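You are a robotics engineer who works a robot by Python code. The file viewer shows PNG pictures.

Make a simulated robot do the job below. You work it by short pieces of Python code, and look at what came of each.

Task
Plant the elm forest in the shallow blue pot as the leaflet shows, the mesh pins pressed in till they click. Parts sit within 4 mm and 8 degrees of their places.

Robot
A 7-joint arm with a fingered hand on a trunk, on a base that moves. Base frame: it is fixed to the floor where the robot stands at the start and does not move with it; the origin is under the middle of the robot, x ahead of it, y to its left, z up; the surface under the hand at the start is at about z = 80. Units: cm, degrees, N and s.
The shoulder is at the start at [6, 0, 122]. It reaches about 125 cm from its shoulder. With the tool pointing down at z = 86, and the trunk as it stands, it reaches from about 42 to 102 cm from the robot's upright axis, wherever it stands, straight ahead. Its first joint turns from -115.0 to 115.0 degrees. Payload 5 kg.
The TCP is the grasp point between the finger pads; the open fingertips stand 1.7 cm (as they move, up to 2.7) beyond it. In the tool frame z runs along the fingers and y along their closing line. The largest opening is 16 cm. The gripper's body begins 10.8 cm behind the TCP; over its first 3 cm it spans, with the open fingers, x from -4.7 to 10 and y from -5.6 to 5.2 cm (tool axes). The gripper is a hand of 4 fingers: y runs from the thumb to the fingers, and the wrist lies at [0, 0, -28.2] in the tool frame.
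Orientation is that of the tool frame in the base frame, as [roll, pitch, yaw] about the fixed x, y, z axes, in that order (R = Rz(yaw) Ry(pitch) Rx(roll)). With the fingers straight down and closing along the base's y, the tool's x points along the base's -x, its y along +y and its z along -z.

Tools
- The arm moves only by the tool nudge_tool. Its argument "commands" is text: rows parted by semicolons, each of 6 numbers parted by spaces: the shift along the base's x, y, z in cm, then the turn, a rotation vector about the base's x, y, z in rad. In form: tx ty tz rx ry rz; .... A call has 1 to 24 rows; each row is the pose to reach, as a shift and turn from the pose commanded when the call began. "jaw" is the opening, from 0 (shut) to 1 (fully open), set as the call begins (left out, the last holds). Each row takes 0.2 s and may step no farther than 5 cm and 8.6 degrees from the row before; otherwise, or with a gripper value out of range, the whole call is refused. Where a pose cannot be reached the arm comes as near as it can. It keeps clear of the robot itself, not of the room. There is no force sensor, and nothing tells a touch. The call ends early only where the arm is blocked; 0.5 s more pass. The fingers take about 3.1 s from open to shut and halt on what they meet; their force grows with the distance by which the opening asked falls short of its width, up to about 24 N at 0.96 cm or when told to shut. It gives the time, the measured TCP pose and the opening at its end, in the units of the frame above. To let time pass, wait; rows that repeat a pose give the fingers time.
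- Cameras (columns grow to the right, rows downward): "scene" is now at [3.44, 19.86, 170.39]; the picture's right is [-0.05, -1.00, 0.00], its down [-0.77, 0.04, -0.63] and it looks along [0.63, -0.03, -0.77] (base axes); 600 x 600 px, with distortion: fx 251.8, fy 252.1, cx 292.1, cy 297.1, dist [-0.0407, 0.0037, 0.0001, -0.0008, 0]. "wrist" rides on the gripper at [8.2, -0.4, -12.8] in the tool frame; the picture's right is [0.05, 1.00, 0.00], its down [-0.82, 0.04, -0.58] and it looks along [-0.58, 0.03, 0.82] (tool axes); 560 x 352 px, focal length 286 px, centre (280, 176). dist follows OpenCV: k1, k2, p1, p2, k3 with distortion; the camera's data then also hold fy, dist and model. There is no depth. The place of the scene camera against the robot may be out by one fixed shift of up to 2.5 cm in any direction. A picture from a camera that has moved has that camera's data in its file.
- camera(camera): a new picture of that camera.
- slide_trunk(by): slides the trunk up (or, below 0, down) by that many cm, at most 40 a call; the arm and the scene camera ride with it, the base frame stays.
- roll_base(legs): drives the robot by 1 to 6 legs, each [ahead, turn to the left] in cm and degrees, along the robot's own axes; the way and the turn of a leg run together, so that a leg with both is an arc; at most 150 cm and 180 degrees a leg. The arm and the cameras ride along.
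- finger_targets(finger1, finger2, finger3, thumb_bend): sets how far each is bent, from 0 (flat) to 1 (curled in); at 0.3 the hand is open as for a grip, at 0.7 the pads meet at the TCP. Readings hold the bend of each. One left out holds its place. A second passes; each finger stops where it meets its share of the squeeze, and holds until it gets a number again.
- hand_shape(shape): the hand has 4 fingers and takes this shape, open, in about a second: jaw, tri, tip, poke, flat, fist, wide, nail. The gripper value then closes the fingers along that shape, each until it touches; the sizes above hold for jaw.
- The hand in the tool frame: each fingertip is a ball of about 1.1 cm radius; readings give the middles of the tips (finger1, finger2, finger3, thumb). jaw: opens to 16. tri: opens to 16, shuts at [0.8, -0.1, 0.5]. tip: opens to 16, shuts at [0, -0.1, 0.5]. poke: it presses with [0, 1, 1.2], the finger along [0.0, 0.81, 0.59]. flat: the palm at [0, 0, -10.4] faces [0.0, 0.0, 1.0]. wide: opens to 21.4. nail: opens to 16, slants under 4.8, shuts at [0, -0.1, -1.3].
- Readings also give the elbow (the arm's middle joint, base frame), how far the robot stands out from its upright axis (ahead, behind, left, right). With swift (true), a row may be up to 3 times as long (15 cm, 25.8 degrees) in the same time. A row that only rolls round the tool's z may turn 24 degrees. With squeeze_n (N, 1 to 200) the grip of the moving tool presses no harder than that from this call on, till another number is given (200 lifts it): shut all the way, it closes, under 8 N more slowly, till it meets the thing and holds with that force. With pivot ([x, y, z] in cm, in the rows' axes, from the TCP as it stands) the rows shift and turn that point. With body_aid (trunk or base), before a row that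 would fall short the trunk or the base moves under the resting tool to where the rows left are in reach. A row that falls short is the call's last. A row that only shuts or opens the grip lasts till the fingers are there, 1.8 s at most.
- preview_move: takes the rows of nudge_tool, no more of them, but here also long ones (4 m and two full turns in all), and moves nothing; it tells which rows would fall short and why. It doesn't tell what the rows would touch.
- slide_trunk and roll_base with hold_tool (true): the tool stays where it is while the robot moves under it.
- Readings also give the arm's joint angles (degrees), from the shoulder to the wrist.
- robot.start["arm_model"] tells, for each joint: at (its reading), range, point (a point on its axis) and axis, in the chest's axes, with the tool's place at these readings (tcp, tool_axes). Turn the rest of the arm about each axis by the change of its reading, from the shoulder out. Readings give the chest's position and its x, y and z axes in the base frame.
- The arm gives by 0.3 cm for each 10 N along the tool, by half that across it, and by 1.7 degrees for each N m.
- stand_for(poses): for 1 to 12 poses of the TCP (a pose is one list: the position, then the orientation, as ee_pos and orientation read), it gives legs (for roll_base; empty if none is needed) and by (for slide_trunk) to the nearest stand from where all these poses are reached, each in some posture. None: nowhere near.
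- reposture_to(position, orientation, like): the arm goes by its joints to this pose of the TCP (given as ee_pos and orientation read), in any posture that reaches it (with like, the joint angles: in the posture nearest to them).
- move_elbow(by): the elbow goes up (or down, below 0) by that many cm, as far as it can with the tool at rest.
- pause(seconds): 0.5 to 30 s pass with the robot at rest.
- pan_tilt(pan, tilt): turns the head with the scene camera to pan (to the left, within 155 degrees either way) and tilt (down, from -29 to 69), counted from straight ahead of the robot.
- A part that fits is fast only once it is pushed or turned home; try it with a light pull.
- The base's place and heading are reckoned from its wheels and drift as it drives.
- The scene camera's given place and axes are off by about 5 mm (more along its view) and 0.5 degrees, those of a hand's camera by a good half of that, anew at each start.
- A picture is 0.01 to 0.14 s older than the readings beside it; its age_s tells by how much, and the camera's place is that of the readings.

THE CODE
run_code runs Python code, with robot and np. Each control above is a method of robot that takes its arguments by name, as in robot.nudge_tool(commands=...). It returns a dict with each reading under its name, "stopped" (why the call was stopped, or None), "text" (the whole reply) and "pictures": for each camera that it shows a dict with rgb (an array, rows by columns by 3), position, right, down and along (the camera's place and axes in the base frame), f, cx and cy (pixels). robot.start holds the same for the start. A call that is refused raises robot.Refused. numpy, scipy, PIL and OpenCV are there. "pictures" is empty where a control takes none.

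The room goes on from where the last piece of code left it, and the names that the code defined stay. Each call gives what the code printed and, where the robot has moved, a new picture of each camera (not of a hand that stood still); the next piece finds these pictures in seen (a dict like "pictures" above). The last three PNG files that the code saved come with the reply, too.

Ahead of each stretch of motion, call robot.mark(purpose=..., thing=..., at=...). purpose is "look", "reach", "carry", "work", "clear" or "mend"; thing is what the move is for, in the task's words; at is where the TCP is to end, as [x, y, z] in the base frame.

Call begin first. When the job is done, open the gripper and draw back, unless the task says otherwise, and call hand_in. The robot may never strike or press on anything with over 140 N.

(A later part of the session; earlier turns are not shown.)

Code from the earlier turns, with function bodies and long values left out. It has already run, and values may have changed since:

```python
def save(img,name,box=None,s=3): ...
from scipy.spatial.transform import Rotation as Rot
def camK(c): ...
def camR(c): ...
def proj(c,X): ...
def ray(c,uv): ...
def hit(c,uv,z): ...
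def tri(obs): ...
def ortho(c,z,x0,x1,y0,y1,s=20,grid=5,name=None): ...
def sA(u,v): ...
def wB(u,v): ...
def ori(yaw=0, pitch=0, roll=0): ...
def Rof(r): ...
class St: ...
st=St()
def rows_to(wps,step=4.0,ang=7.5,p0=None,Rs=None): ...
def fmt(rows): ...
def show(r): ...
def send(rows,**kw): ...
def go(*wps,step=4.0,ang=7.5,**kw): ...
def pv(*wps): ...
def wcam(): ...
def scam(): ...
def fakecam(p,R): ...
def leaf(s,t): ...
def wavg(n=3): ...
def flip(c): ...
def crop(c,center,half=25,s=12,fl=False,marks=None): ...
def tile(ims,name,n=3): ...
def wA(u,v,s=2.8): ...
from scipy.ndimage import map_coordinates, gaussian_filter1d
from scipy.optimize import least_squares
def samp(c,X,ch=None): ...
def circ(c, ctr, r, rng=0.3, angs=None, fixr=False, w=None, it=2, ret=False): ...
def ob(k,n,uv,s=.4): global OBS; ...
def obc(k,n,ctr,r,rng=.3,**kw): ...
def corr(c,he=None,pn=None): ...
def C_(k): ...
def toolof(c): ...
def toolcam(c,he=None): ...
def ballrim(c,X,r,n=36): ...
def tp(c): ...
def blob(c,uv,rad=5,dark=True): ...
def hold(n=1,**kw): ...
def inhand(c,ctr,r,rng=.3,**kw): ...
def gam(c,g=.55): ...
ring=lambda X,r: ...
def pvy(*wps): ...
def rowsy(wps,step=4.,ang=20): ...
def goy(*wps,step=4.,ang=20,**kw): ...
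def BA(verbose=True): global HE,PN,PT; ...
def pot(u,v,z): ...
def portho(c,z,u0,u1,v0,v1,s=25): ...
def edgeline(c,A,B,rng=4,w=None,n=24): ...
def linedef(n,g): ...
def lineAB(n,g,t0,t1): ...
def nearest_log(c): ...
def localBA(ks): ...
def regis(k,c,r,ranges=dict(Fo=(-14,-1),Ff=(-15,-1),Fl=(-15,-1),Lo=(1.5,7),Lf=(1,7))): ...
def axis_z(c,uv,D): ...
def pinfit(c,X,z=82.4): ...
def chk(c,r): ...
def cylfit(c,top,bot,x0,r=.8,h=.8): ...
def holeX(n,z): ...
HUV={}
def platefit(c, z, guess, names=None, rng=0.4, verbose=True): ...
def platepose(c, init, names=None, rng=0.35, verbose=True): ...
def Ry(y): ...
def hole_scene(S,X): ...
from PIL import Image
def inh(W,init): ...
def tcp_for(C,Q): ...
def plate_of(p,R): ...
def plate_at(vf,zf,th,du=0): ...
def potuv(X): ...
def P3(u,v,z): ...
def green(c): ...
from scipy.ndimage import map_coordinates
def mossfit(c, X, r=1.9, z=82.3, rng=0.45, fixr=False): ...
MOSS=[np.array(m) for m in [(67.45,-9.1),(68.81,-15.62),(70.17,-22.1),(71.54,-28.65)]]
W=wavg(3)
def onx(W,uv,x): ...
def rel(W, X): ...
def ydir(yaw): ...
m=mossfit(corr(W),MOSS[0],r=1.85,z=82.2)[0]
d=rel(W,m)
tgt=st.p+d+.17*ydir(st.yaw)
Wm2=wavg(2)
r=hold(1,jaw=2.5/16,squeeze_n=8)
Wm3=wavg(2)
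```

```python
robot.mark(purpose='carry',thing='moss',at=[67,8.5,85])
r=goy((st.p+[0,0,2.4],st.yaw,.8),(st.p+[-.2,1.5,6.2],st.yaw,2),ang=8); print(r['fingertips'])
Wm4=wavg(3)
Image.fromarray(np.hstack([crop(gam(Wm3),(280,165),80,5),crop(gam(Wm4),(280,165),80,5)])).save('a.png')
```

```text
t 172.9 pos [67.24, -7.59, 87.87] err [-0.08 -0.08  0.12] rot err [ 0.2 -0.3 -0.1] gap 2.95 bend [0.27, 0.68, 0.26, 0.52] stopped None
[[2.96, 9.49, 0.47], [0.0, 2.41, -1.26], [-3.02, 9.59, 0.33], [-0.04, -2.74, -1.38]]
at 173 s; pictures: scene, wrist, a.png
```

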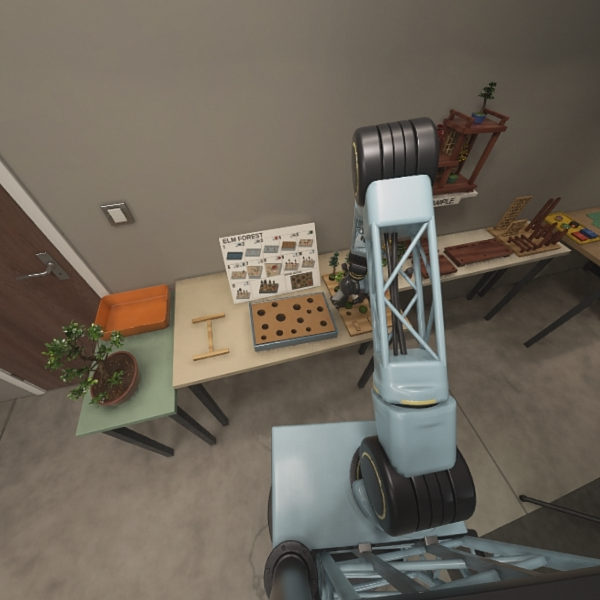

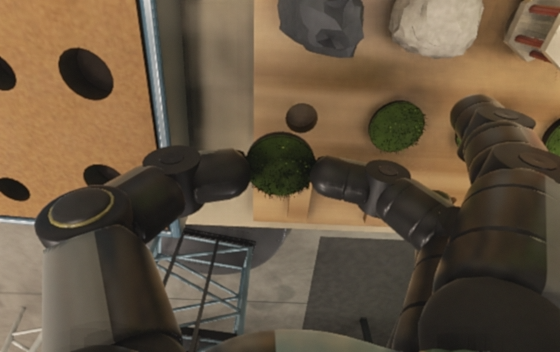

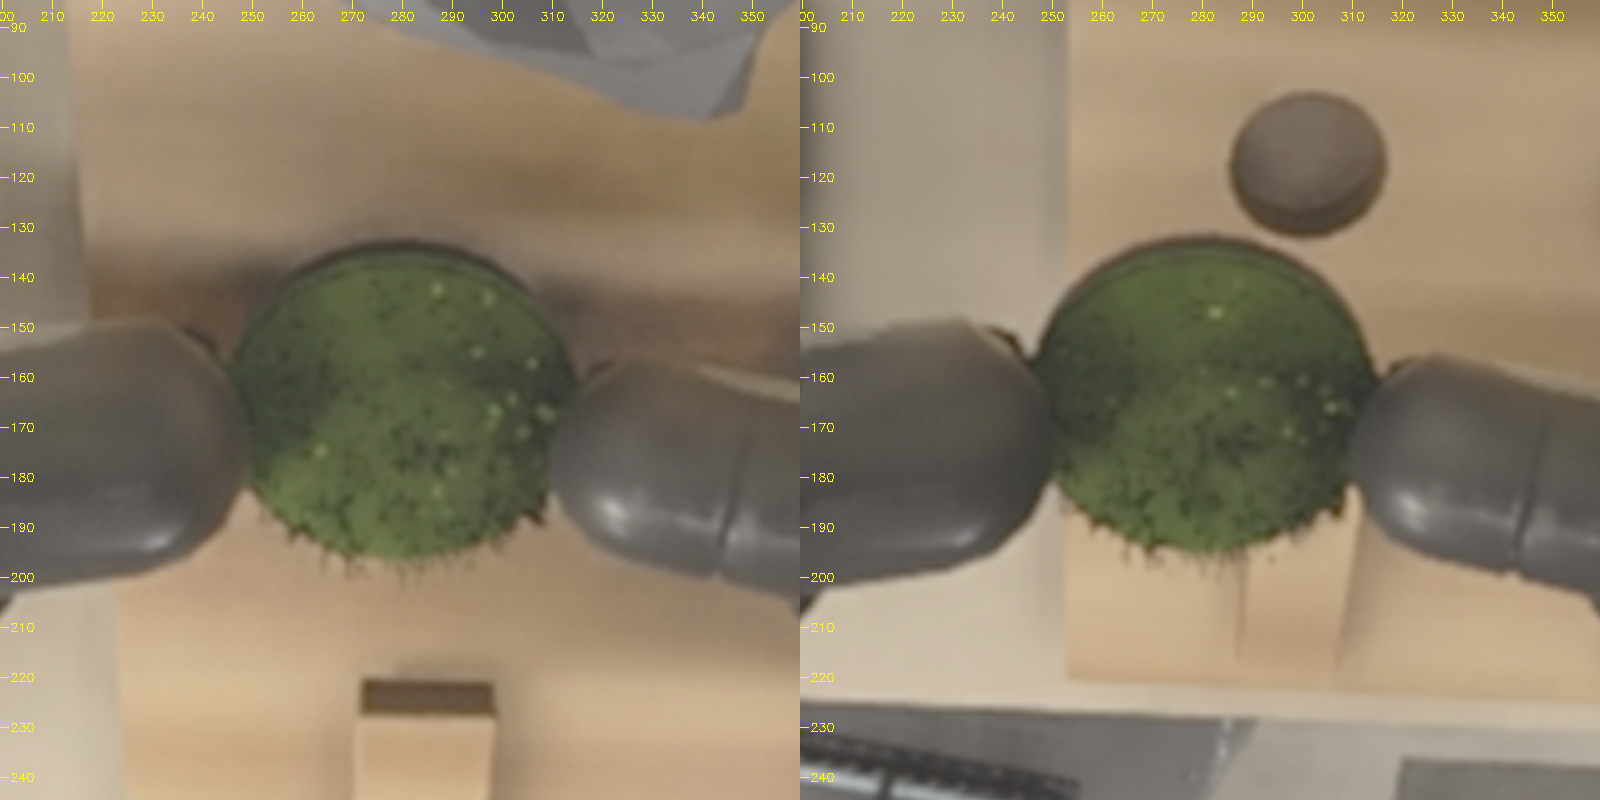

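```python
PL=[np.array([64.82,16.29,84.84]),-81.95]
def hole(n,z=84.84): return np.r_[(PL[0]+Rot.from_euler('z',PL[1],degrees=True).apply([*HUV[n],0]))[:2],z]
def moss_in_hand(W,zt=-.2):
    # returns the pad's centre relative to the TCP in base axes; zt = height of the cap's edge in the tool frame
    p,R=toolof(W); c=corr(W); G=green(c); X=p+R.apply([0,-.17,zt]); r=1.86
    xa=R.apply([1,0,0]); ya=R.apply([0,1,0])
    for it in range(3):
        A=np.radians(np.r_[-70:71:4]); D=np.cos(A)[:,None]*xa+np.sin(A)[:,None]*ya; rs=r+np.linspace(-.35,.35,41)
        XX=X+D[:,None]*rs[None,:,None]; uv=proj(c,XX); I=map_coordinates(G,[uv[...,1],uv[...,0]],order=1)
        g=-gaussian_filter1d(I,1.5,axis=1,order=1,mode='nearest'); k=g[:,2:-2].argmax(1)+2; E=R.inv().apply(XX[np.arange(len(A)),k]-p)
        s=least_squares(lambda q:np.hypot(E[:,0]-q[0],E[:,1]-q[1])-r,[0,-.17],loss='soft_l1',f_scale=.03); X=p+R.apply([*s.x,zt])
    print('pad in tool',s.x.round(2),'res',np.median(np.abs(s.fun)).round(3)); return X-p
moss_in_hand(Wm3,-.28); moss_in_hand(Wm4,-.2)
print('tray hole',circ(corr(Wm4),[*MOSS[0],81.65],1.06,.3))
r=robot.finger_targets(finger1=0,finger3=0); show(r); print(r['fingertips'])
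h=hole('mA')
r=goy((np.r_[h[:2]+.17*ydir(-171.9)[:2],88.6],-171.9,3),ang=8); print(r['fingertips'])
W=wavg(3); save(W['rgb'],'w.png',None,2)
pf=platefit(corr(W),84.84,PL); dm=moss_in_hand(W)
```

```text
pad in tool [ 0.02 -0.14] res 0.017
pad in tool [ 0.02 -0.11] res 0.017
tray hole (array([67.383, -9.095, 81.65 ]), np.float64(1.1652055596676982), np.float64(0.0006764180686574806))
t 173.9 pos [67.4, -7.68, 87.84] err [ 0.08 -0.17  0.09] rot err [ 0.1  0.  -0.1] gap 12.58 bend [0.16, 0.68, 0.15, 0.52] stopped None
[[2.99, 10.85, -0.31], [0.0, 2.41, -1.26], [-2.96, 10.92, -0.29], [-0.04, -2.74, -1.38]]
t 175.6 pos [67.23, 8.63, 88.67] err [0.1  0.02 0.07] rot err [-0.2 -0.  -0.1] gap 12.74 bend [0.14, 0.68, 0.13, 0.52] stopped None
[[3.01, 10.99, -0.44], [-0.02, 2.47, -1.16], [-2.94, 11.03, -0.4], [-0.04, -2.74, -1.38]]
['L', 'mB', 'mD', 'lan', 'gr', 'mA', 'S2', 'M2'] at given z [64.678 16.297] yaw -81.93 scale 1.0053 -> z 84.93 [64.734 16.265] res 0.041
pad in tool [ 0.02 -0.12] res 0.019
at 176 s; pictures: scene, wrist, w.png
```

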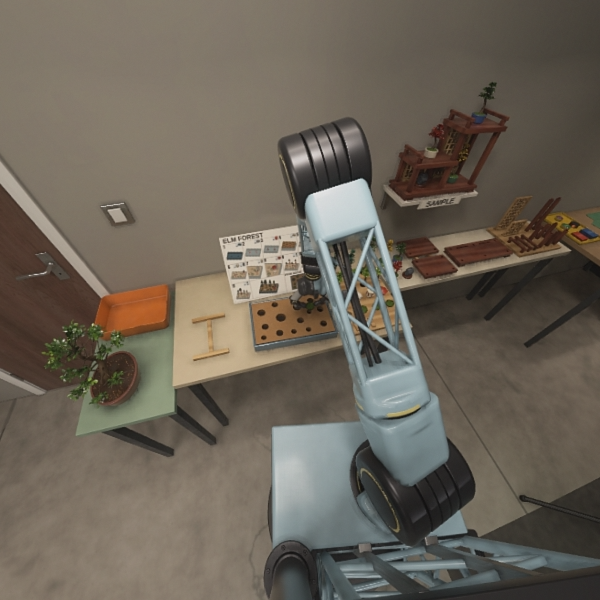

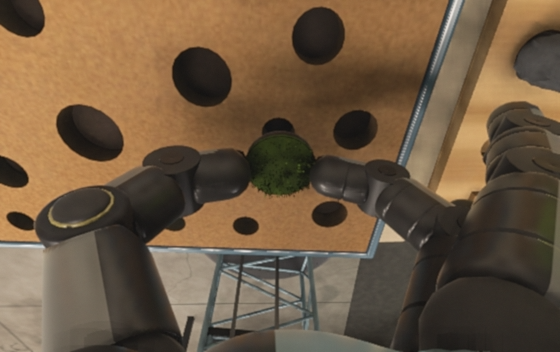

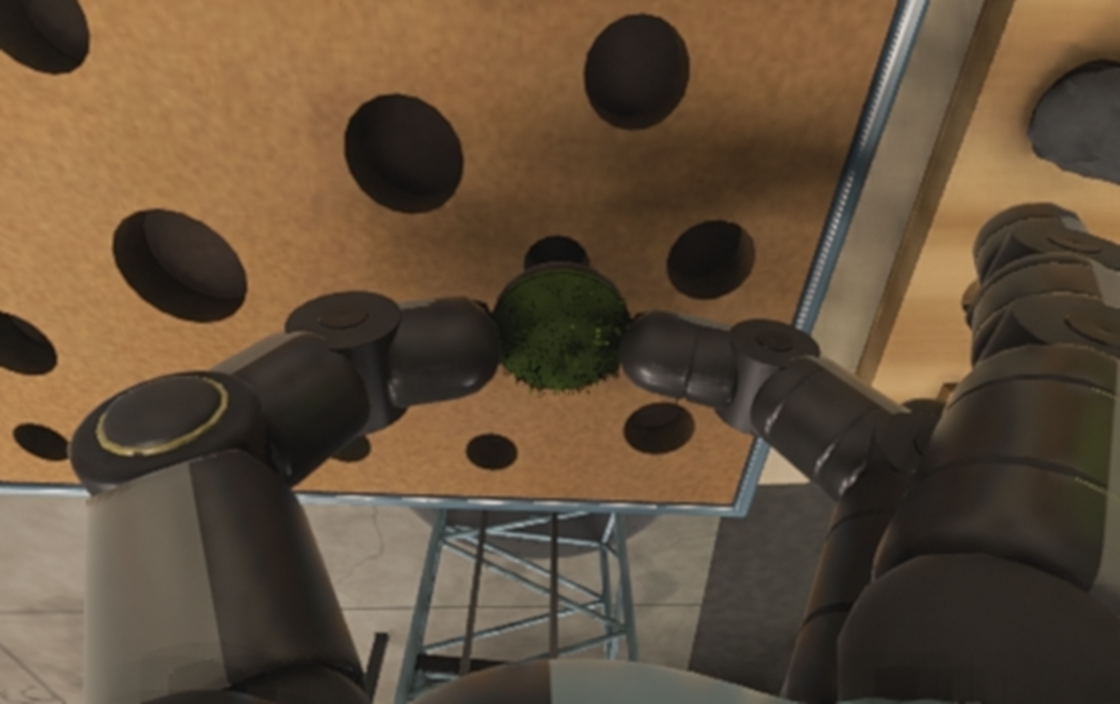

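```python
def hole_in(pf,n): return np.r_[(pf[0]+Rot.from_euler('z',pf[1],degrees=True).apply([*HUV[n],0]))[:2],pf[0][2]]
d=rel(W,hole_in(pf,'mA'))-dm; print(d, rel(W,hole_in(pf,'mA')))
tgt=st.p+d; tgt[2]=st.p[2]+rel(W,pf[0])[2]+.28; print(tgt)
r=goy((tgt+[0,0,1.9],st.yaw,2),(tgt,st.yaw,.5),ang=8); print(r['fingertips'])
W=wavg(3); 
pf=platefit(corr(W),84.84,PL); dm=moss_in_hand(W); print('left',rel(W,hole_in(pf,'mA'))-dm)
Image.fromarray(np.hstack([crop(gam(Wm3),(280,165),80,5),crop(gam(W),(280,165),80,5)])).save('a.png')
```

```text
[-0.045  0.132 -3.862] [-0.045  0.253 -3.663]
[67.088  8.744 85.217]
t 176.9 pos [67.28, 8.5, 85.47] err [ 0.19 -0.24  0.25] rot err [-0.1 -0.   0. ] gap 12.75 bend [0.14, 0.68, 0.13, 0.52] stopped None
[[3.01, 10.99, -0.44], [-0.02, 2.47, -1.16], [-2.94, 11.03, -0.4], [0.0, -2.98, -1.39]]
['L', 'mC', 'mD', 'lan', 'S2', 'M2'] at given z [64.778 16.226] yaw -81.99 scale 1.0008 -> z 84.85 [64.787 16.221] res 0.016
pad in tool [ 0.05 -0.1 ] res 0.021
left [-0.157  0.067 -0.632]
at 177 s; pictures: scene, wrist, a.png
```

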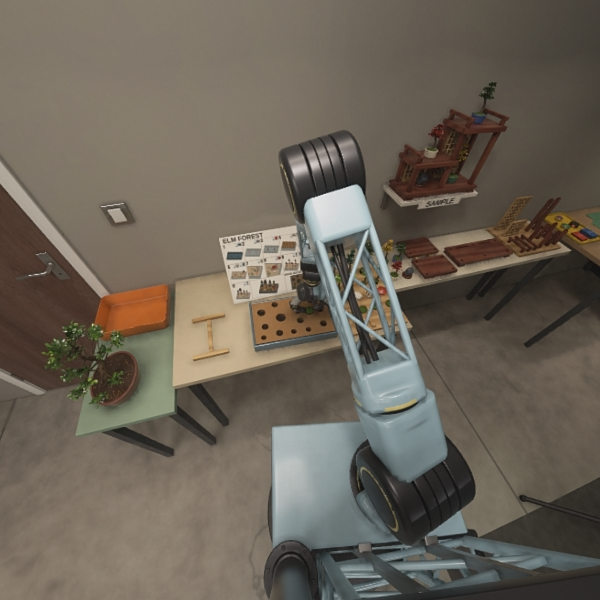

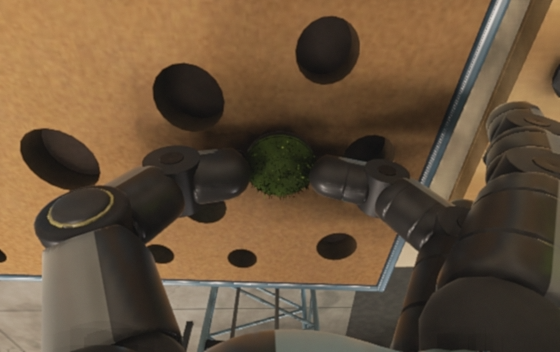

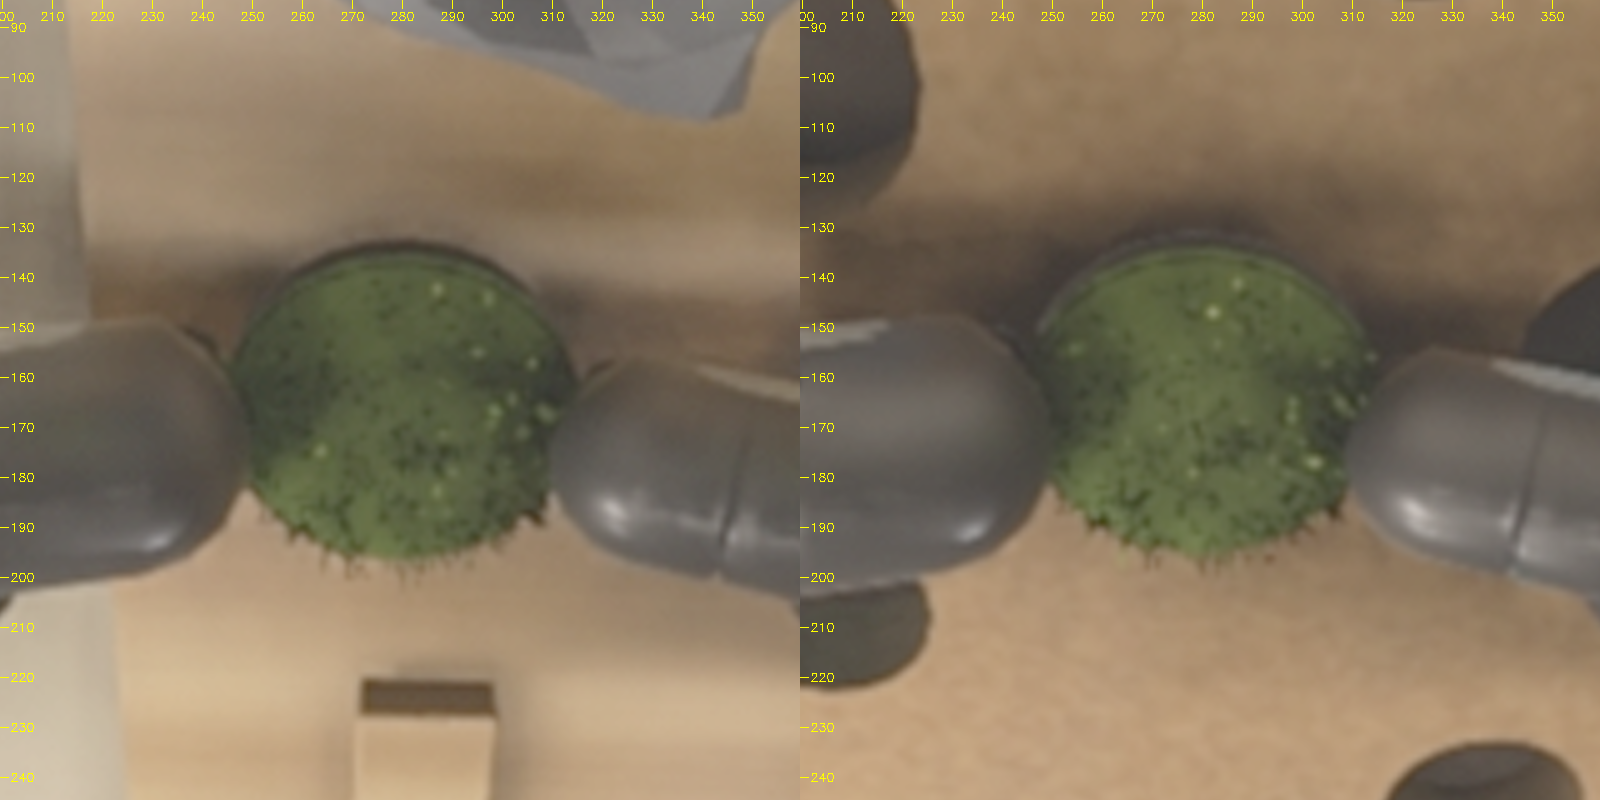

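```python
robot.mark(purpose='clear',thing='moss',at=list((st.p+[0,0,3]).round(1)))
r=goy((st.p+[-.1,.05,-.08],st.yaw,1),ang=8,jaw=4.6/16,squeeze_n=200); print(r['fingertips'])
robot.mark(purpose='reach',thing='moss',at=[*MOSS[3],81.6])
r=goy((st.p+[0,0,2.5],st.yaw,1.3),(np.array([67,2,89.]),-175,4),(np.array([69.8,-22,89.]),-186,4.5),(np.r_[MOSS[3],85.3],-188,3),ang=8)
print(r['fingertips'])
W=wavg(3); save(W['rgb'],'w.png',None,2)
m=mossfit(corr(W),MOSS[3],r=1.86,z=82.2); print(m)
S=scam(); save(S['rgb'],'s.png',(240,250,440,365),6)
```

```text
t 177.6 pos [67.11, 8.63, 85.34] err [ 0.12 -0.16  0.2 ] rot err [-0.1 -0.   0. ] gap 3.02 bend [0.14, 0.68, 0.12, 0.52] stopped None
[[3.01, 10.99, -0.44], [0.01, 2.53, -1.3], [-3.04, 11.19, -0.36], [0.0, -2.98, -1.39]]
t 181.0 pos [71.59, -28.72, 85.27] err [ 0.05 -0.07 -0.03] rot err [0.4 0.2 0.2] gap 4.75 bend [0.01, 0.63, 0.03, 0.46] stopped None
[[2.98, 12.46, -1.43], [0.08, 3.3, -1.2], [-2.95, 12.21, -1.3], [-0.02, -3.57, -1.37]]
(array([ 71.602, -28.659,  82.2  ]), np.float64(1.8739046797924606), np.float64(0.021742124765541715))
at 181 s; pictures: scene, wrist, w.png, s.png
```

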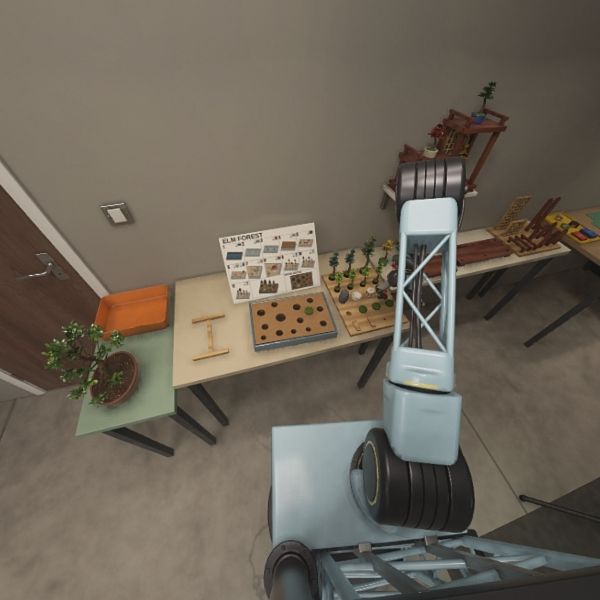

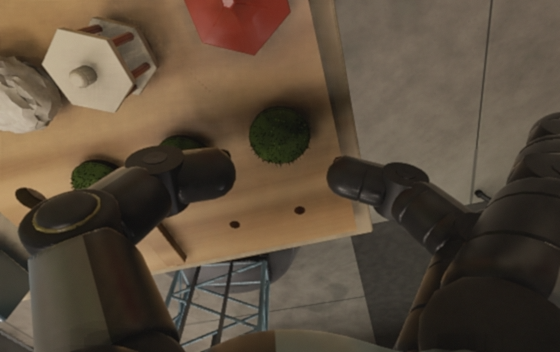

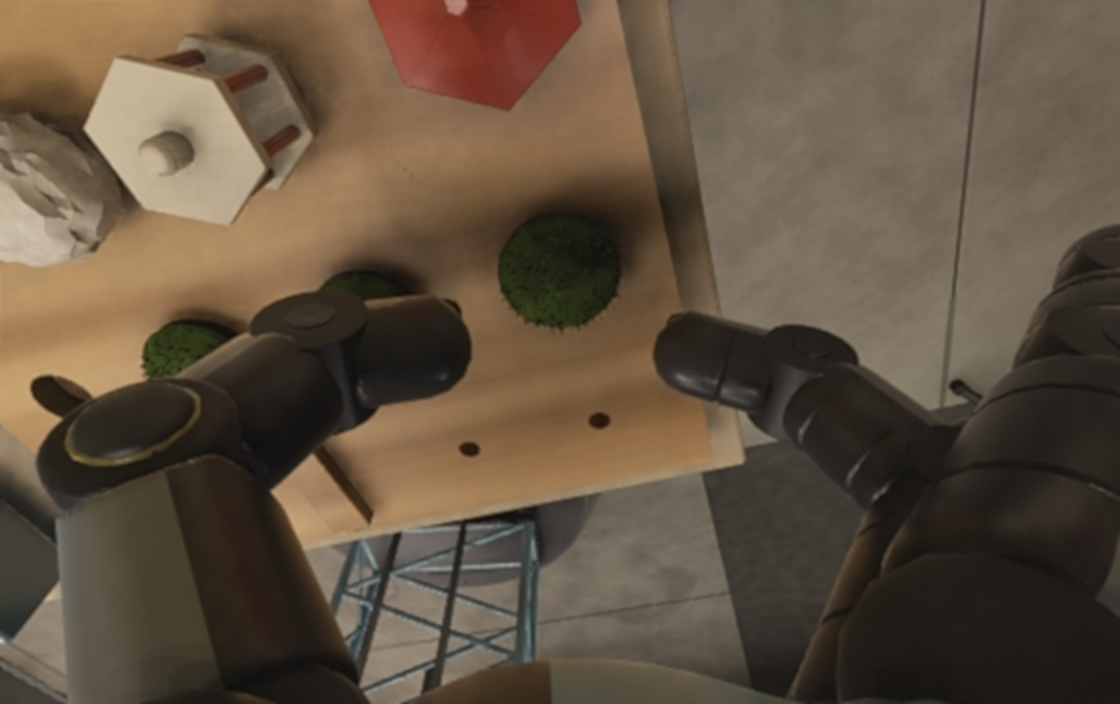

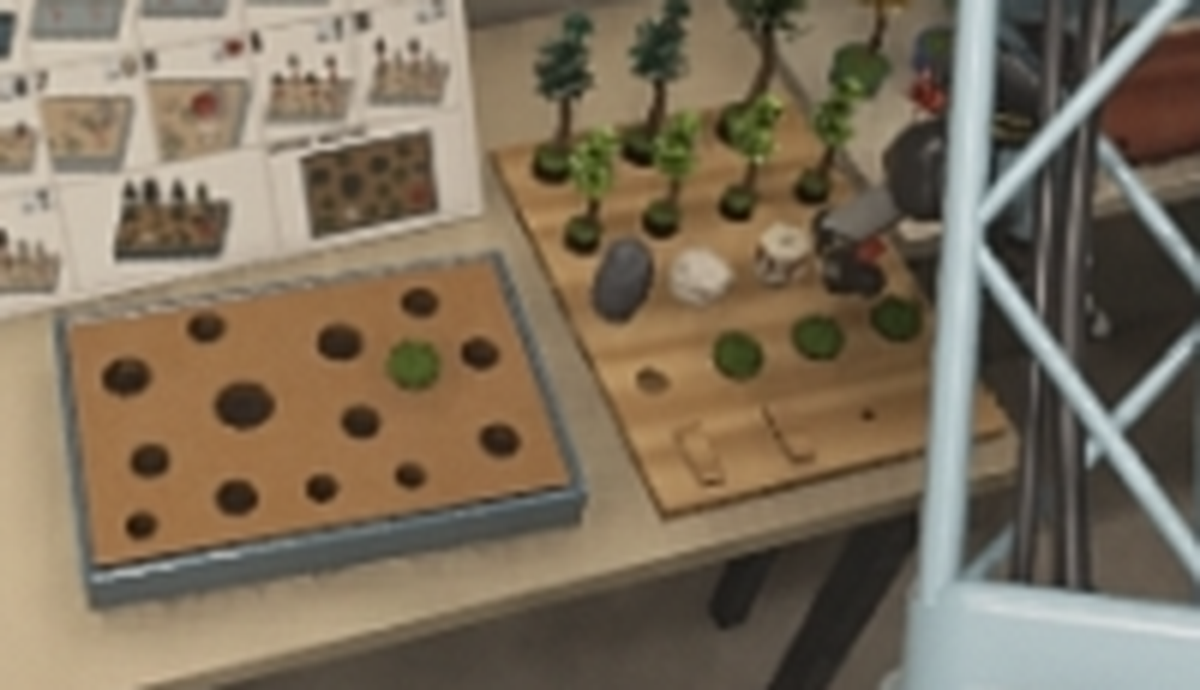

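```python
Wlan1=W
def pick_moss(W,X):
    m=mossfit(corr(W),X,r=1.86,z=82.2,fixr=True)[0]; d=rel(W,m)
    tgt=st.p+d+.15*ydir(st.yaw); tgt[2]=81.62; print(tgt)
    r=goy((tgt+[0,0,.8],st.yaw,2),(tgt,st.yaw,.4),ang=8); print(r['fingertips'])
    r=hold(1,jaw=2.5/16,squeeze_n=6); print(r['fingertips'])
    Wa=wavg(2); moss_in_hand(Wa,toolof(Wa)[0][2]-82.2)
    return Wa
Wa=pick_moss(W,MOSS[3])
h=hole('mD'); robot.mark(purpose='carry',thing='moss',at=list(h.round(1)+[0,0,.3]))
r=goy((st.p+[0,0,2.4],st.yaw,.8),(st.p+[-1,1,5],st.yaw-4,2),ang=8); print(r['fingertips'])
Wb=wavg(3); moss_in_hand(Wb)
Image.fromarray(np.hstack([crop(gam(Wa),(280,165),80,5),crop(gam(Wb),(280,165),80,5)])).save('a.png')
```

```text
[ 71.748 -28.64   81.62 ]
t 182.2 pos [71.85, -28.73, 81.52] err [ 0.1  -0.09 -0.1 ] rot err [0.3 0.2 0.2] gap 4.75 bend [0.01, 0.63, 0.03, 0.46] stopped None
[[2.98, 12.46, -1.43], [0.08, 3.3, -1.2], [-2.95, 12.21, -1.3], [-0.02, -3.57, -1.37]]
t 183.5 pos [71.85, -28.7, 81.66] err [ 0.1  -0.06  0.04] rot err [0.3 0.2 0.2] gap 3.22 bend [0.11, 0.68, 0.12, 0.52] stopped None
[[3.08, 11.4, -0.57], [0.01, 2.58, -1.21], [-2.96, 11.13, -0.46], [-0.01, -2.93, -1.37]]
pad in tool [-0.13 -0.11] res 0.022
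t 185.0 pos [70.82, -27.53, 86.59] err [ 0.07  0.11 -0.03] rot err [ 0.2 -0.1  0.1] gap 2.95 bend [0.26, 0.68, 0.25, 0.52] stopped None
[[3.06, 9.48, 0.47], [0.03, 2.55, -1.21], [-3.05, 9.75, 0.39], [-0.01, -2.93, -1.37]]
pad in tool [-0.31 -0.22] res 0.017
at 185 s; pictures: scene, wrist, a.png
```

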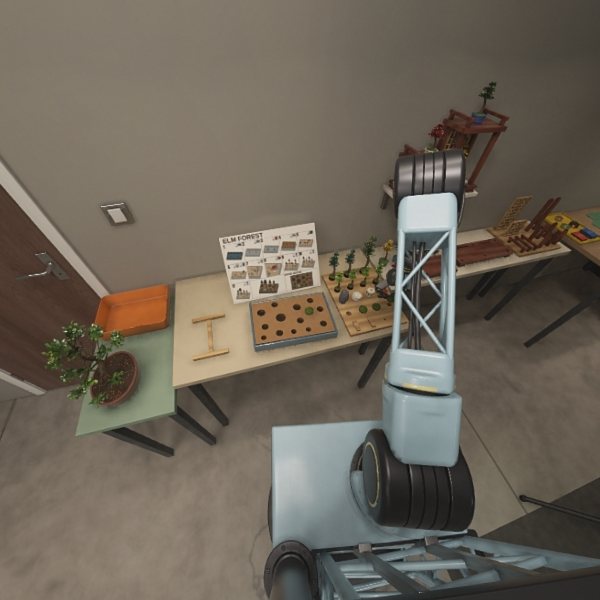

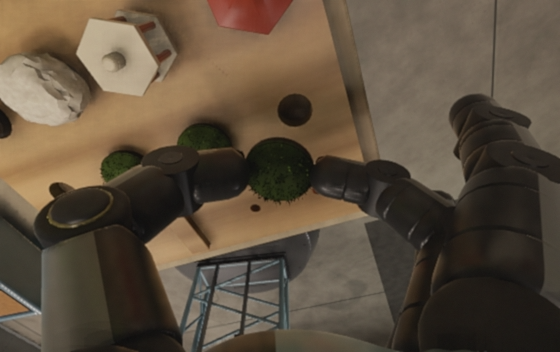

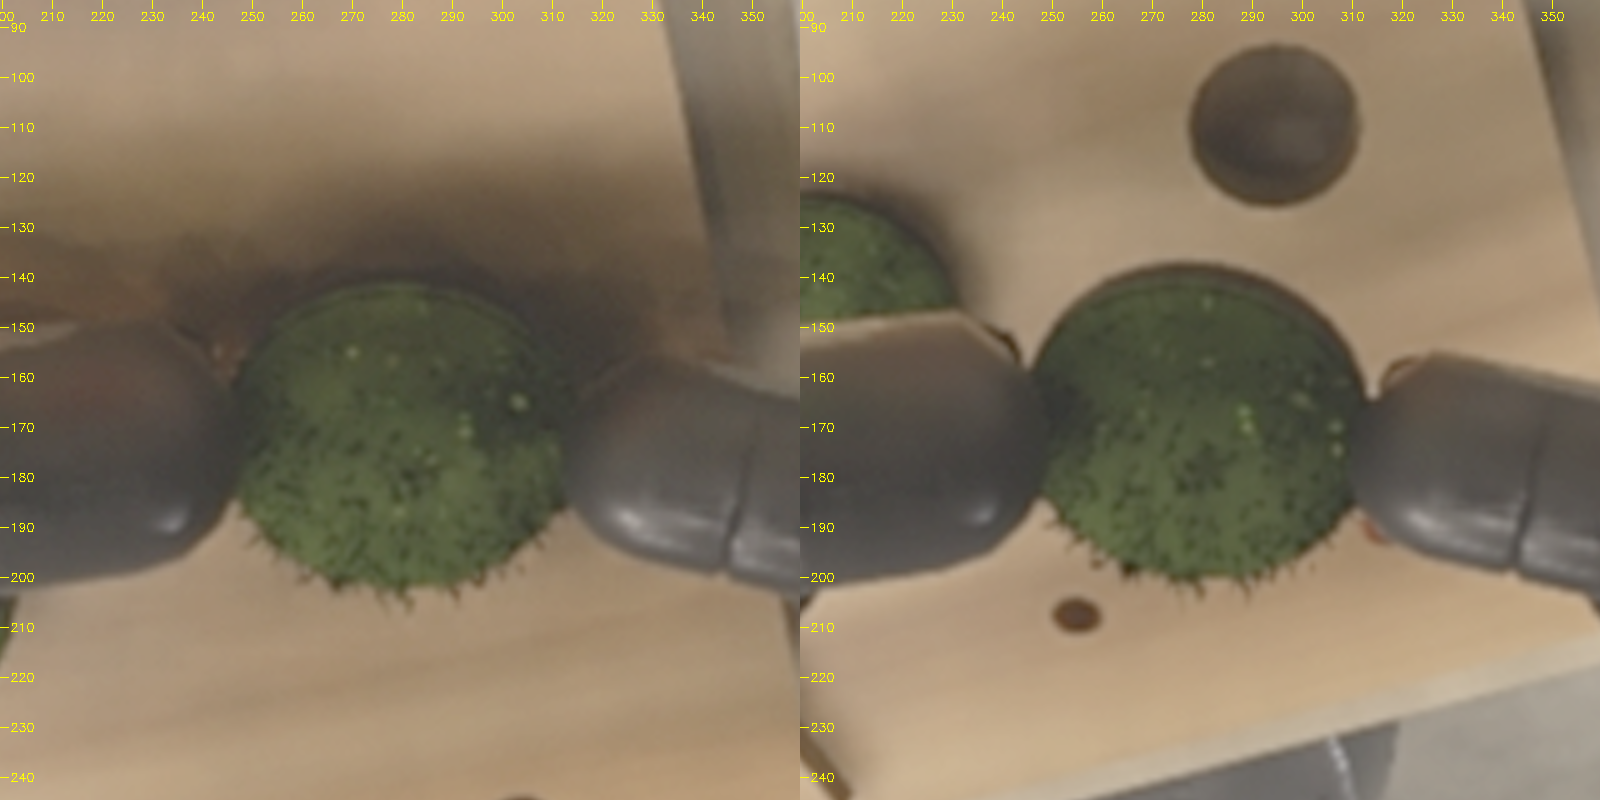

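```python
PL=[np.array([64.79,16.26,84.85]),-81.96]
def hover_moss(n,yaw,off,via):
    h=hole(n); R=ori(yaw); tgt=h-R.apply([off[0],off[1],0]); tgt[2]=88.5
    return goy(*via,(tgt+[0,0,0],yaw,4),ang=8)
def seat_moss(n,zt):
    W=wavg(3); pf=platefit(corr(W),84.85,PL); dm=moss_in_hand(W,zt)
    d=rel(W,hole_in(pf,n))-dm; tgt=st.p+d+[0,0,.55-.1]; print('shift',d[:2],tgt)
    r=goy((tgt+[0,0,1.7],st.yaw,2),(tgt,st.yaw,.5),ang=8); print(r['fingertips'])
    W2_=wavg(3); pf=platefit(corr(W2_),84.85,PL); dm=moss_in_hand(W2_,zt); print('left',rel(W2_,hole_in(pf,n))-dm)
    Image.fromarray(np.hstack([crop(gam(W),(280,165),80,5),crop(gam(W2_),(280,165),80,5)])).save('a.png')
    return W2_
r=hover_moss('mD',-227,(-.13,-.2),[(np.array([67,-18,89.]),-203,4)]); print(r['fingertips'],r['joint angles'] if 'joint angles' in r else '')
W=wavg(3); pf=platefit(corr(W),84.85,PL); dm=moss_in_hand(W,-.46); print(rel(W,hole_in(pf,'mD'))-dm)
print([potuv(np.array(r['ee_pos'])+Rof(r).apply(t)).round(2) for t in r['fingertips']]); print(r['text'])
```

```text
t 187.7 pos [58.32, 9.51, 88.47] err [ 0.16 -0.1  -0.03] rot err [ 0.1 -0.   0.1] gap 2.94 bend [0.26, 0.68, 0.25, 0.52] stopped None
[[3.06, 9.48, 0.47], [0.03, 2.55, -1.21], [-3.05, 9.75, 0.39], [-0.01, -2.93, -1.37]] [-33.0, 41.4, -26.9, 123.2, 44.7, 25.3, 107.4]
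['L', 'wr', 'mD', 'M2', 'S4'] at given z [64.806 16.224] yaw -81.99 scale 1.0045 -> z 84.93 [64.803 16.167] res 0.019
pad in tool [-0.17 -0.22] res 0.019
[ 0.021 -0.028 -3.895]
[array([ 13.79, -13.2 ,  87.98]), array([ 7.34, -9.27, 89.68]), array([  8.94, -16.93,  88.07]), array([ 4.16, -4.8 , 89.85])]
time: 187.7
ee_pos: [58.32, 9.51, 88.47]
orientation: [-179.9, 0.1, -46.9]
finger_gap: 2.94
shape: nail
bend: [0.26, 0.68, 0.25, 0.52]
fingertips: [[3.06, 9.48, 0.47], [0.03, 2.55, -1.21], [-3.05, 9.75, 0.39], [-0.01, -2.93, -1.37]]
joint angles: [-33.0, 41.4, -26.9, 123.2, 44.7, 25.3, 107.4]
elbow: [36.88, 18.19, 157.07]
joints allow a turn about the tool's z of: [80.0, -360.0]
trunk travel left (down, up): [-57.5, 41.5]
robot x, y, heading: [-0.12, -0.26, 0.1]
stands out: [66.7, 31.0, 35.0, 35.0]
chest position: [0.06, -0.11, 122.02]
chest axes: [[1.0, -0.0002, -0.0003], [0.0002, 1.0, 0.0003], [0.0003, -0.0003, 1.0]]
head pan, tilt: [-2.9, 50.7]
at 188 s; pictures: scene, wrist
```

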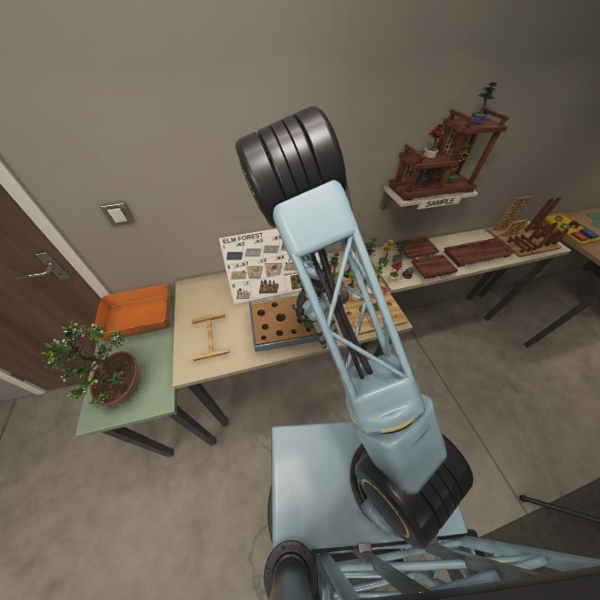

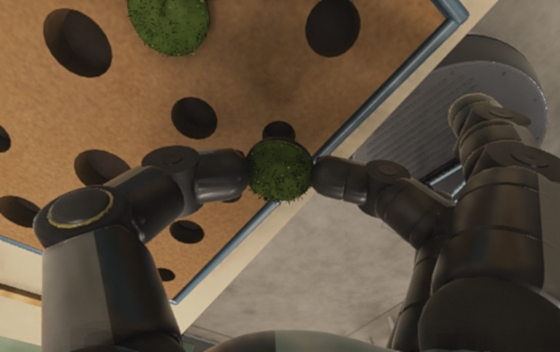

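```python
Wd=seat_moss('mD',-.46)
```

```text
['L', 'wr', 'mD', 'M2', 'S4'] at given z [64.806 16.223] yaw -82.0 scale 1.0044 -> z 84.92 [64.803 16.168] res 0.021
pad in tool [-0.16 -0.23] res 0.019
shift [ 0.011 -0.03 ] [58.176  9.585 85.054]
t 189.0 pos [58.26, 9.66, 85.24] err [0.08 0.08 0.19] rot err [0.4 0.1 0.1] gap 3.01 bend [0.26, 0.68, 0.25, 0.52] stopped None
[[3.06, 9.48, 0.47], [0.03, 2.55, -1.21], [-3.05, 9.75, 0.39], [-0.01, -2.93, -1.37]]
['L', 'wr', 'mC', 'lan', 'S4'] at given z [64.803 16.239] yaw -81.8 scale 0.9975 -> z 84.82 [64.804 16.27 ] res 0.034
pad in tool [-0.14 -0.2 ] res 0.019
left [-0.017 -0.005 -0.66 ]
at 189 s; pictures: scene, wrist, a.png
```

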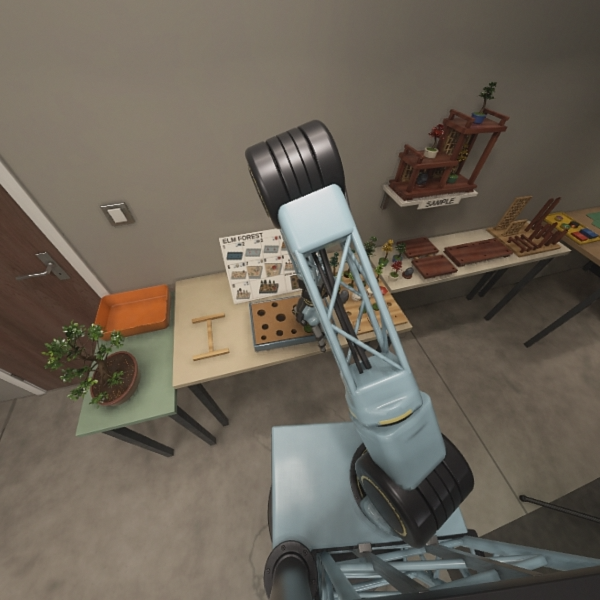

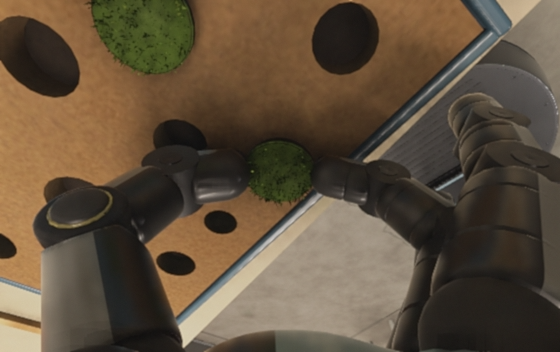

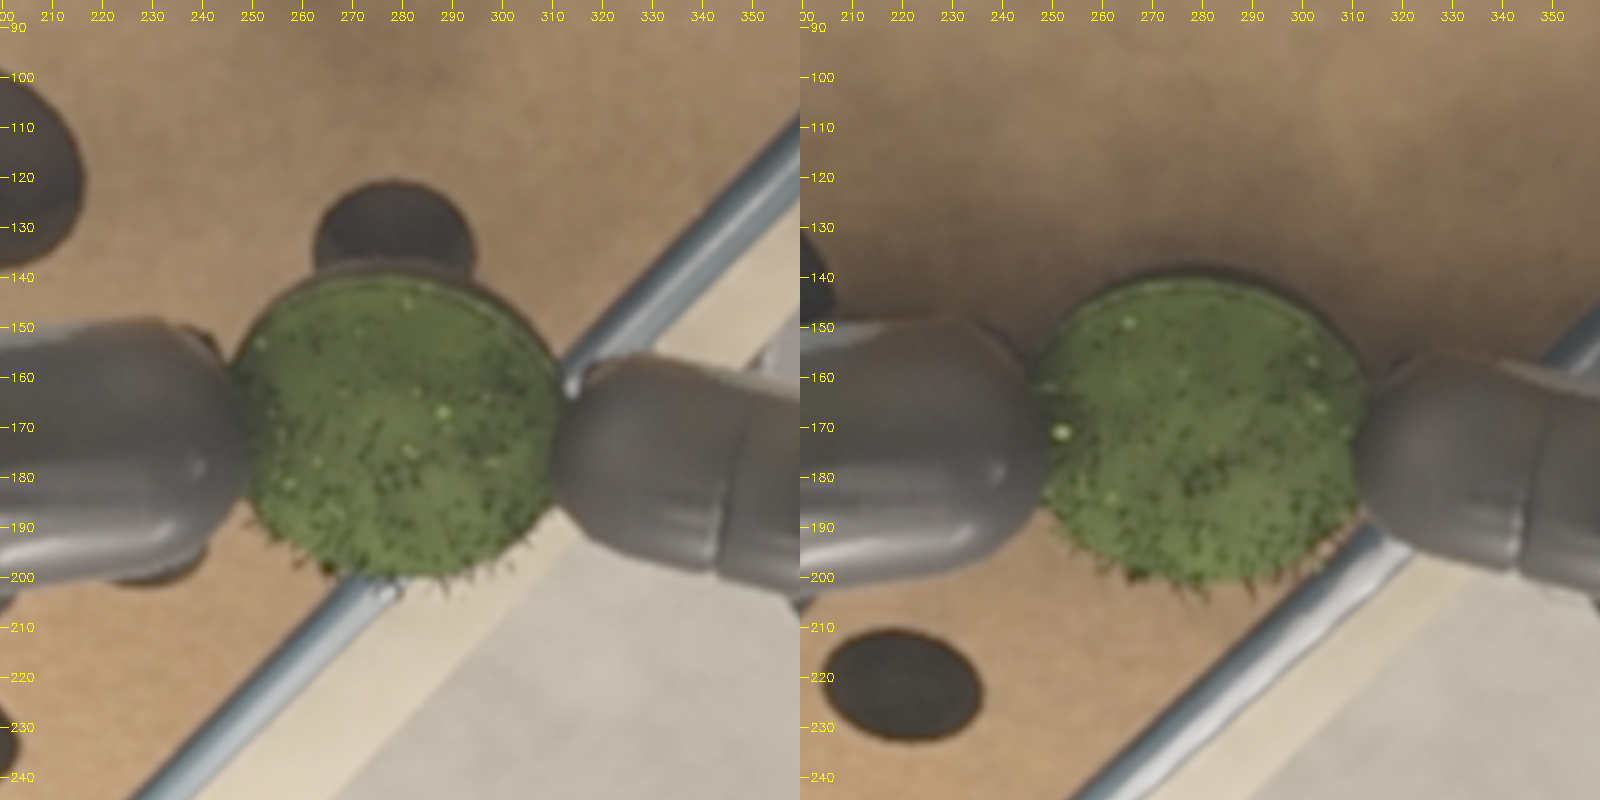

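```python
robot.mark(purpose='clear',thing='moss',at=list((st.p+[0,0,3]).round(1)))
r=hold(1,jaw=4.6/16,squeeze_n=200); print(r['fingertips'])
assert r['finger_gap']>3.9
robot.mark(purpose='reach',thing='moss',at=[*MOSS[2],81.6])
r=goy((st.p+[0,0,2.5],st.yaw,1.3),(np.array([60,4,88.8]),-220,4),(np.array([68.3,-17,88.5]),-192,4.5),(np.r_[MOSS[2],85.3],-186,3),ang=8)
W=wavg(3); Wlan2=W; save(W['rgb'],'w.png',None,2)
m=mossfit(corr(W),MOSS[2],r=1.86,z=82.2); print(m)
```

```text
t 190.5 pos [58.21, 9.53, 85.12] err [ 0.03 -0.05  0.07] rot err [-0.1  0.1  0.3] gap 4.78 bend [0.04, 0.63, 0.03, 0.45] stopped None
[[3.01, 11.99, -1.11], [0.05, 3.39, -1.16], [-3.03, 12.24, -1.21], [-0.06, -3.55, -1.33]]
t 193.6 pos [70.32, -22.08, 85.42] err [0.15 0.02 0.12] rot err [ 0.2  0.2 -0.1] gap 4.78 bend [0.01, 0.63, 0.02, 0.45] stopped None
(array([ 70.099, -21.947,  82.2  ]), np.float64(1.8621782037906272), np.float64(0.022194632179598384))
at 194 s; pictures: scene, wrist, w.png
```

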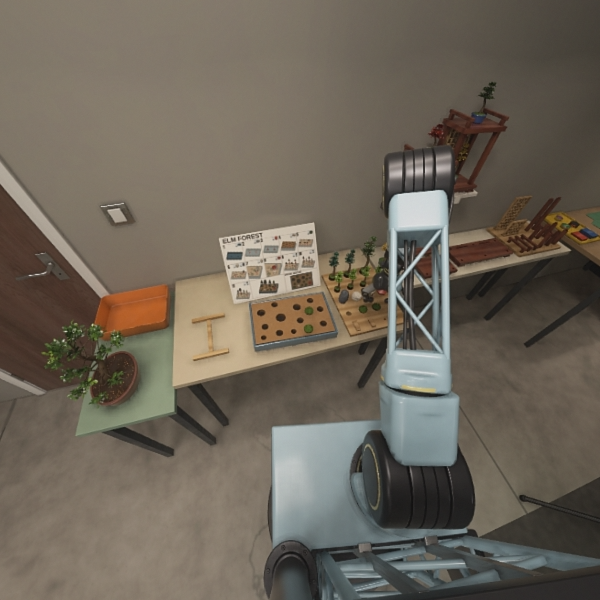

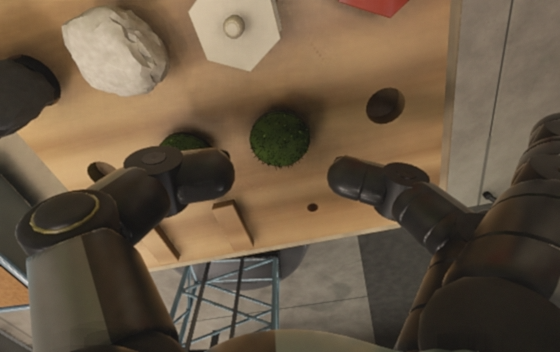

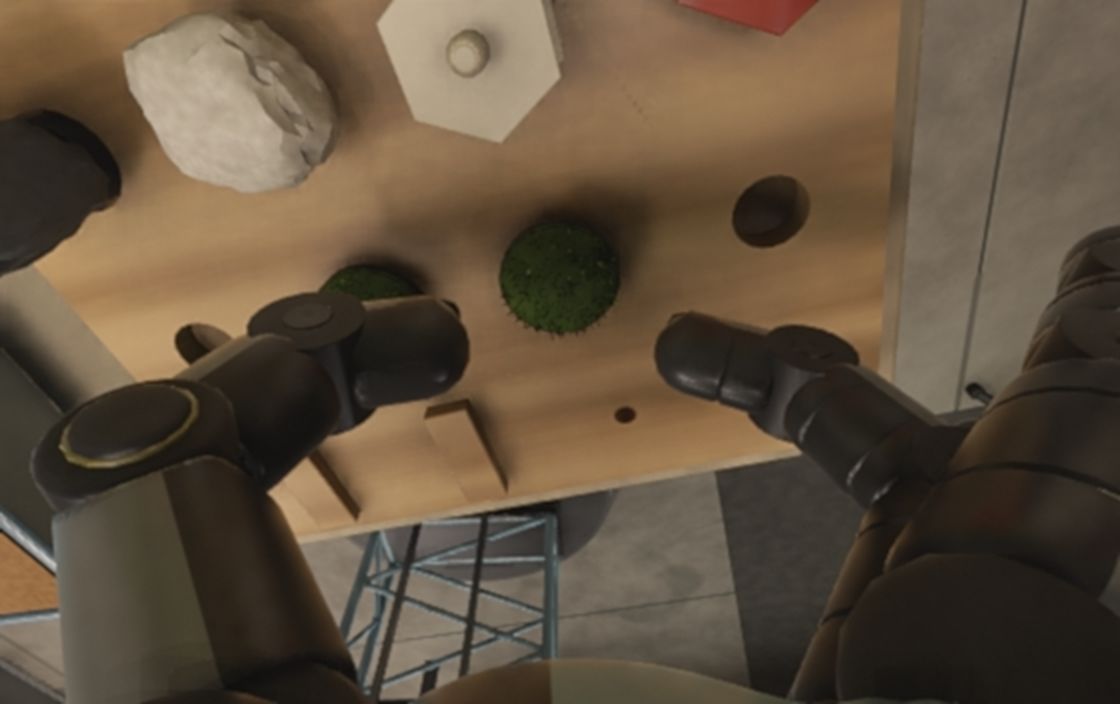

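```python
def fetch_moss(W,X,n,yaw,via):
    Wa=pick_moss(W,X); zt=(toolof(Wa)[0][2]+st.last['ee_pos'][2])/2-82.2+.08
    h=hole(n); robot.mark(purpose='carry',thing='moss',at=list(h.round(1)+[0,0,.3]))
    r=goy((st.p+[0,0,2.4],st.yaw,.8),(st.p+[-1,1,5],st.yaw-4,2),ang=8)
    assert r['finger_gap']>2.7
    Wb=wavg(3); dm=moss_in_hand(Wb,zt); off=toolof(Wb)[1].inv().apply(dm)[:2]
    r=hover_moss(n,yaw,off,via)
    W=wavg(3); pf=platefit(corr(W),84.85,PL); dm=moss_in_hand(W,zt); print(zt,rel(W,hole_in(pf,n))-dm)
    print([potuv(np.array(r['ee_pos'])+Rof(r).apply(t)).round(2) for t in r['fingertips']])
    Image.fromarray(np.hstack([crop(gam(Wa),(280,165),80,5),crop(gam(W),(280,165),80,5)])).save('a.png')
    return zt
zt=fetch_moss(W,MOSS[2],'mC',-227,[(np.array([66,-12,89.]),-200,4)])
```

```text
[ 70.062 -22.072  81.62 ]
t 194.7 pos [70.24, -22.11, 81.88] err [ 0.18 -0.04  0.26] rot err [ 0.8  0.  -0.2] gap 4.76 bend [0.01, 0.63, 0.02, 0.45] stopped None
[[2.9, 12.52, -1.46], [0.05, 3.39, -1.16], [-3.03, 12.26, -1.27], [-0.06, -3.55, -1.33]]
t 196.0 pos [70.02, -22.19, 81.73] err [-0.04 -0.12  0.11] rot err [-0.1  0.2 -0.2] gap 3.23 bend [0.1, 0.68, 0.08, 0.51] stopped None
[[3.02, 11.55, -0.63], [-0.03, 2.54, -1.29], [-3.02, 11.48, -0.72], [0.0, -2.86, -1.49]]
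pad in tool [ 0.07 -0.17] res 0.04
t 197.5 pos [69.22, -21.15, 86.56] err [ 0.16 -0.08 -0.06] rot err [ 0.1 -0.2  0.2] gap 2.8 bend [0.16, 0.68, 0.09, 0.52] stopped None
pad in tool [ 0.14 -0.12] res 0.026
t 200.1 pos [57.5, 15.96, 88.68] err [0.08 0.11 0.18] rot err [-0.2 -0.2 -0. ] gap 2.85 bend [0.26, 0.68, 0.26, 0.52] stopped None
['M1', 'L', 'mB', 'mC'] at given z [64.846 16.156] yaw -81.97 scale 0.9969 -> z 84.8 [64.85  16.175] res 0.019
pad in tool [ 0.19 -0.11] res 0.021
-0.43094185767965426 [ 0.02  -0.079 -4.157]
[array([  7.21, -13.13,  88.19]), array([ 0.77, -9.11, 89.87]), array([  2.38, -16.69,  88.23]), array([-2.32, -4.76, 90.08])]
at 200 s; pictures: scene, wrist, a.png
```

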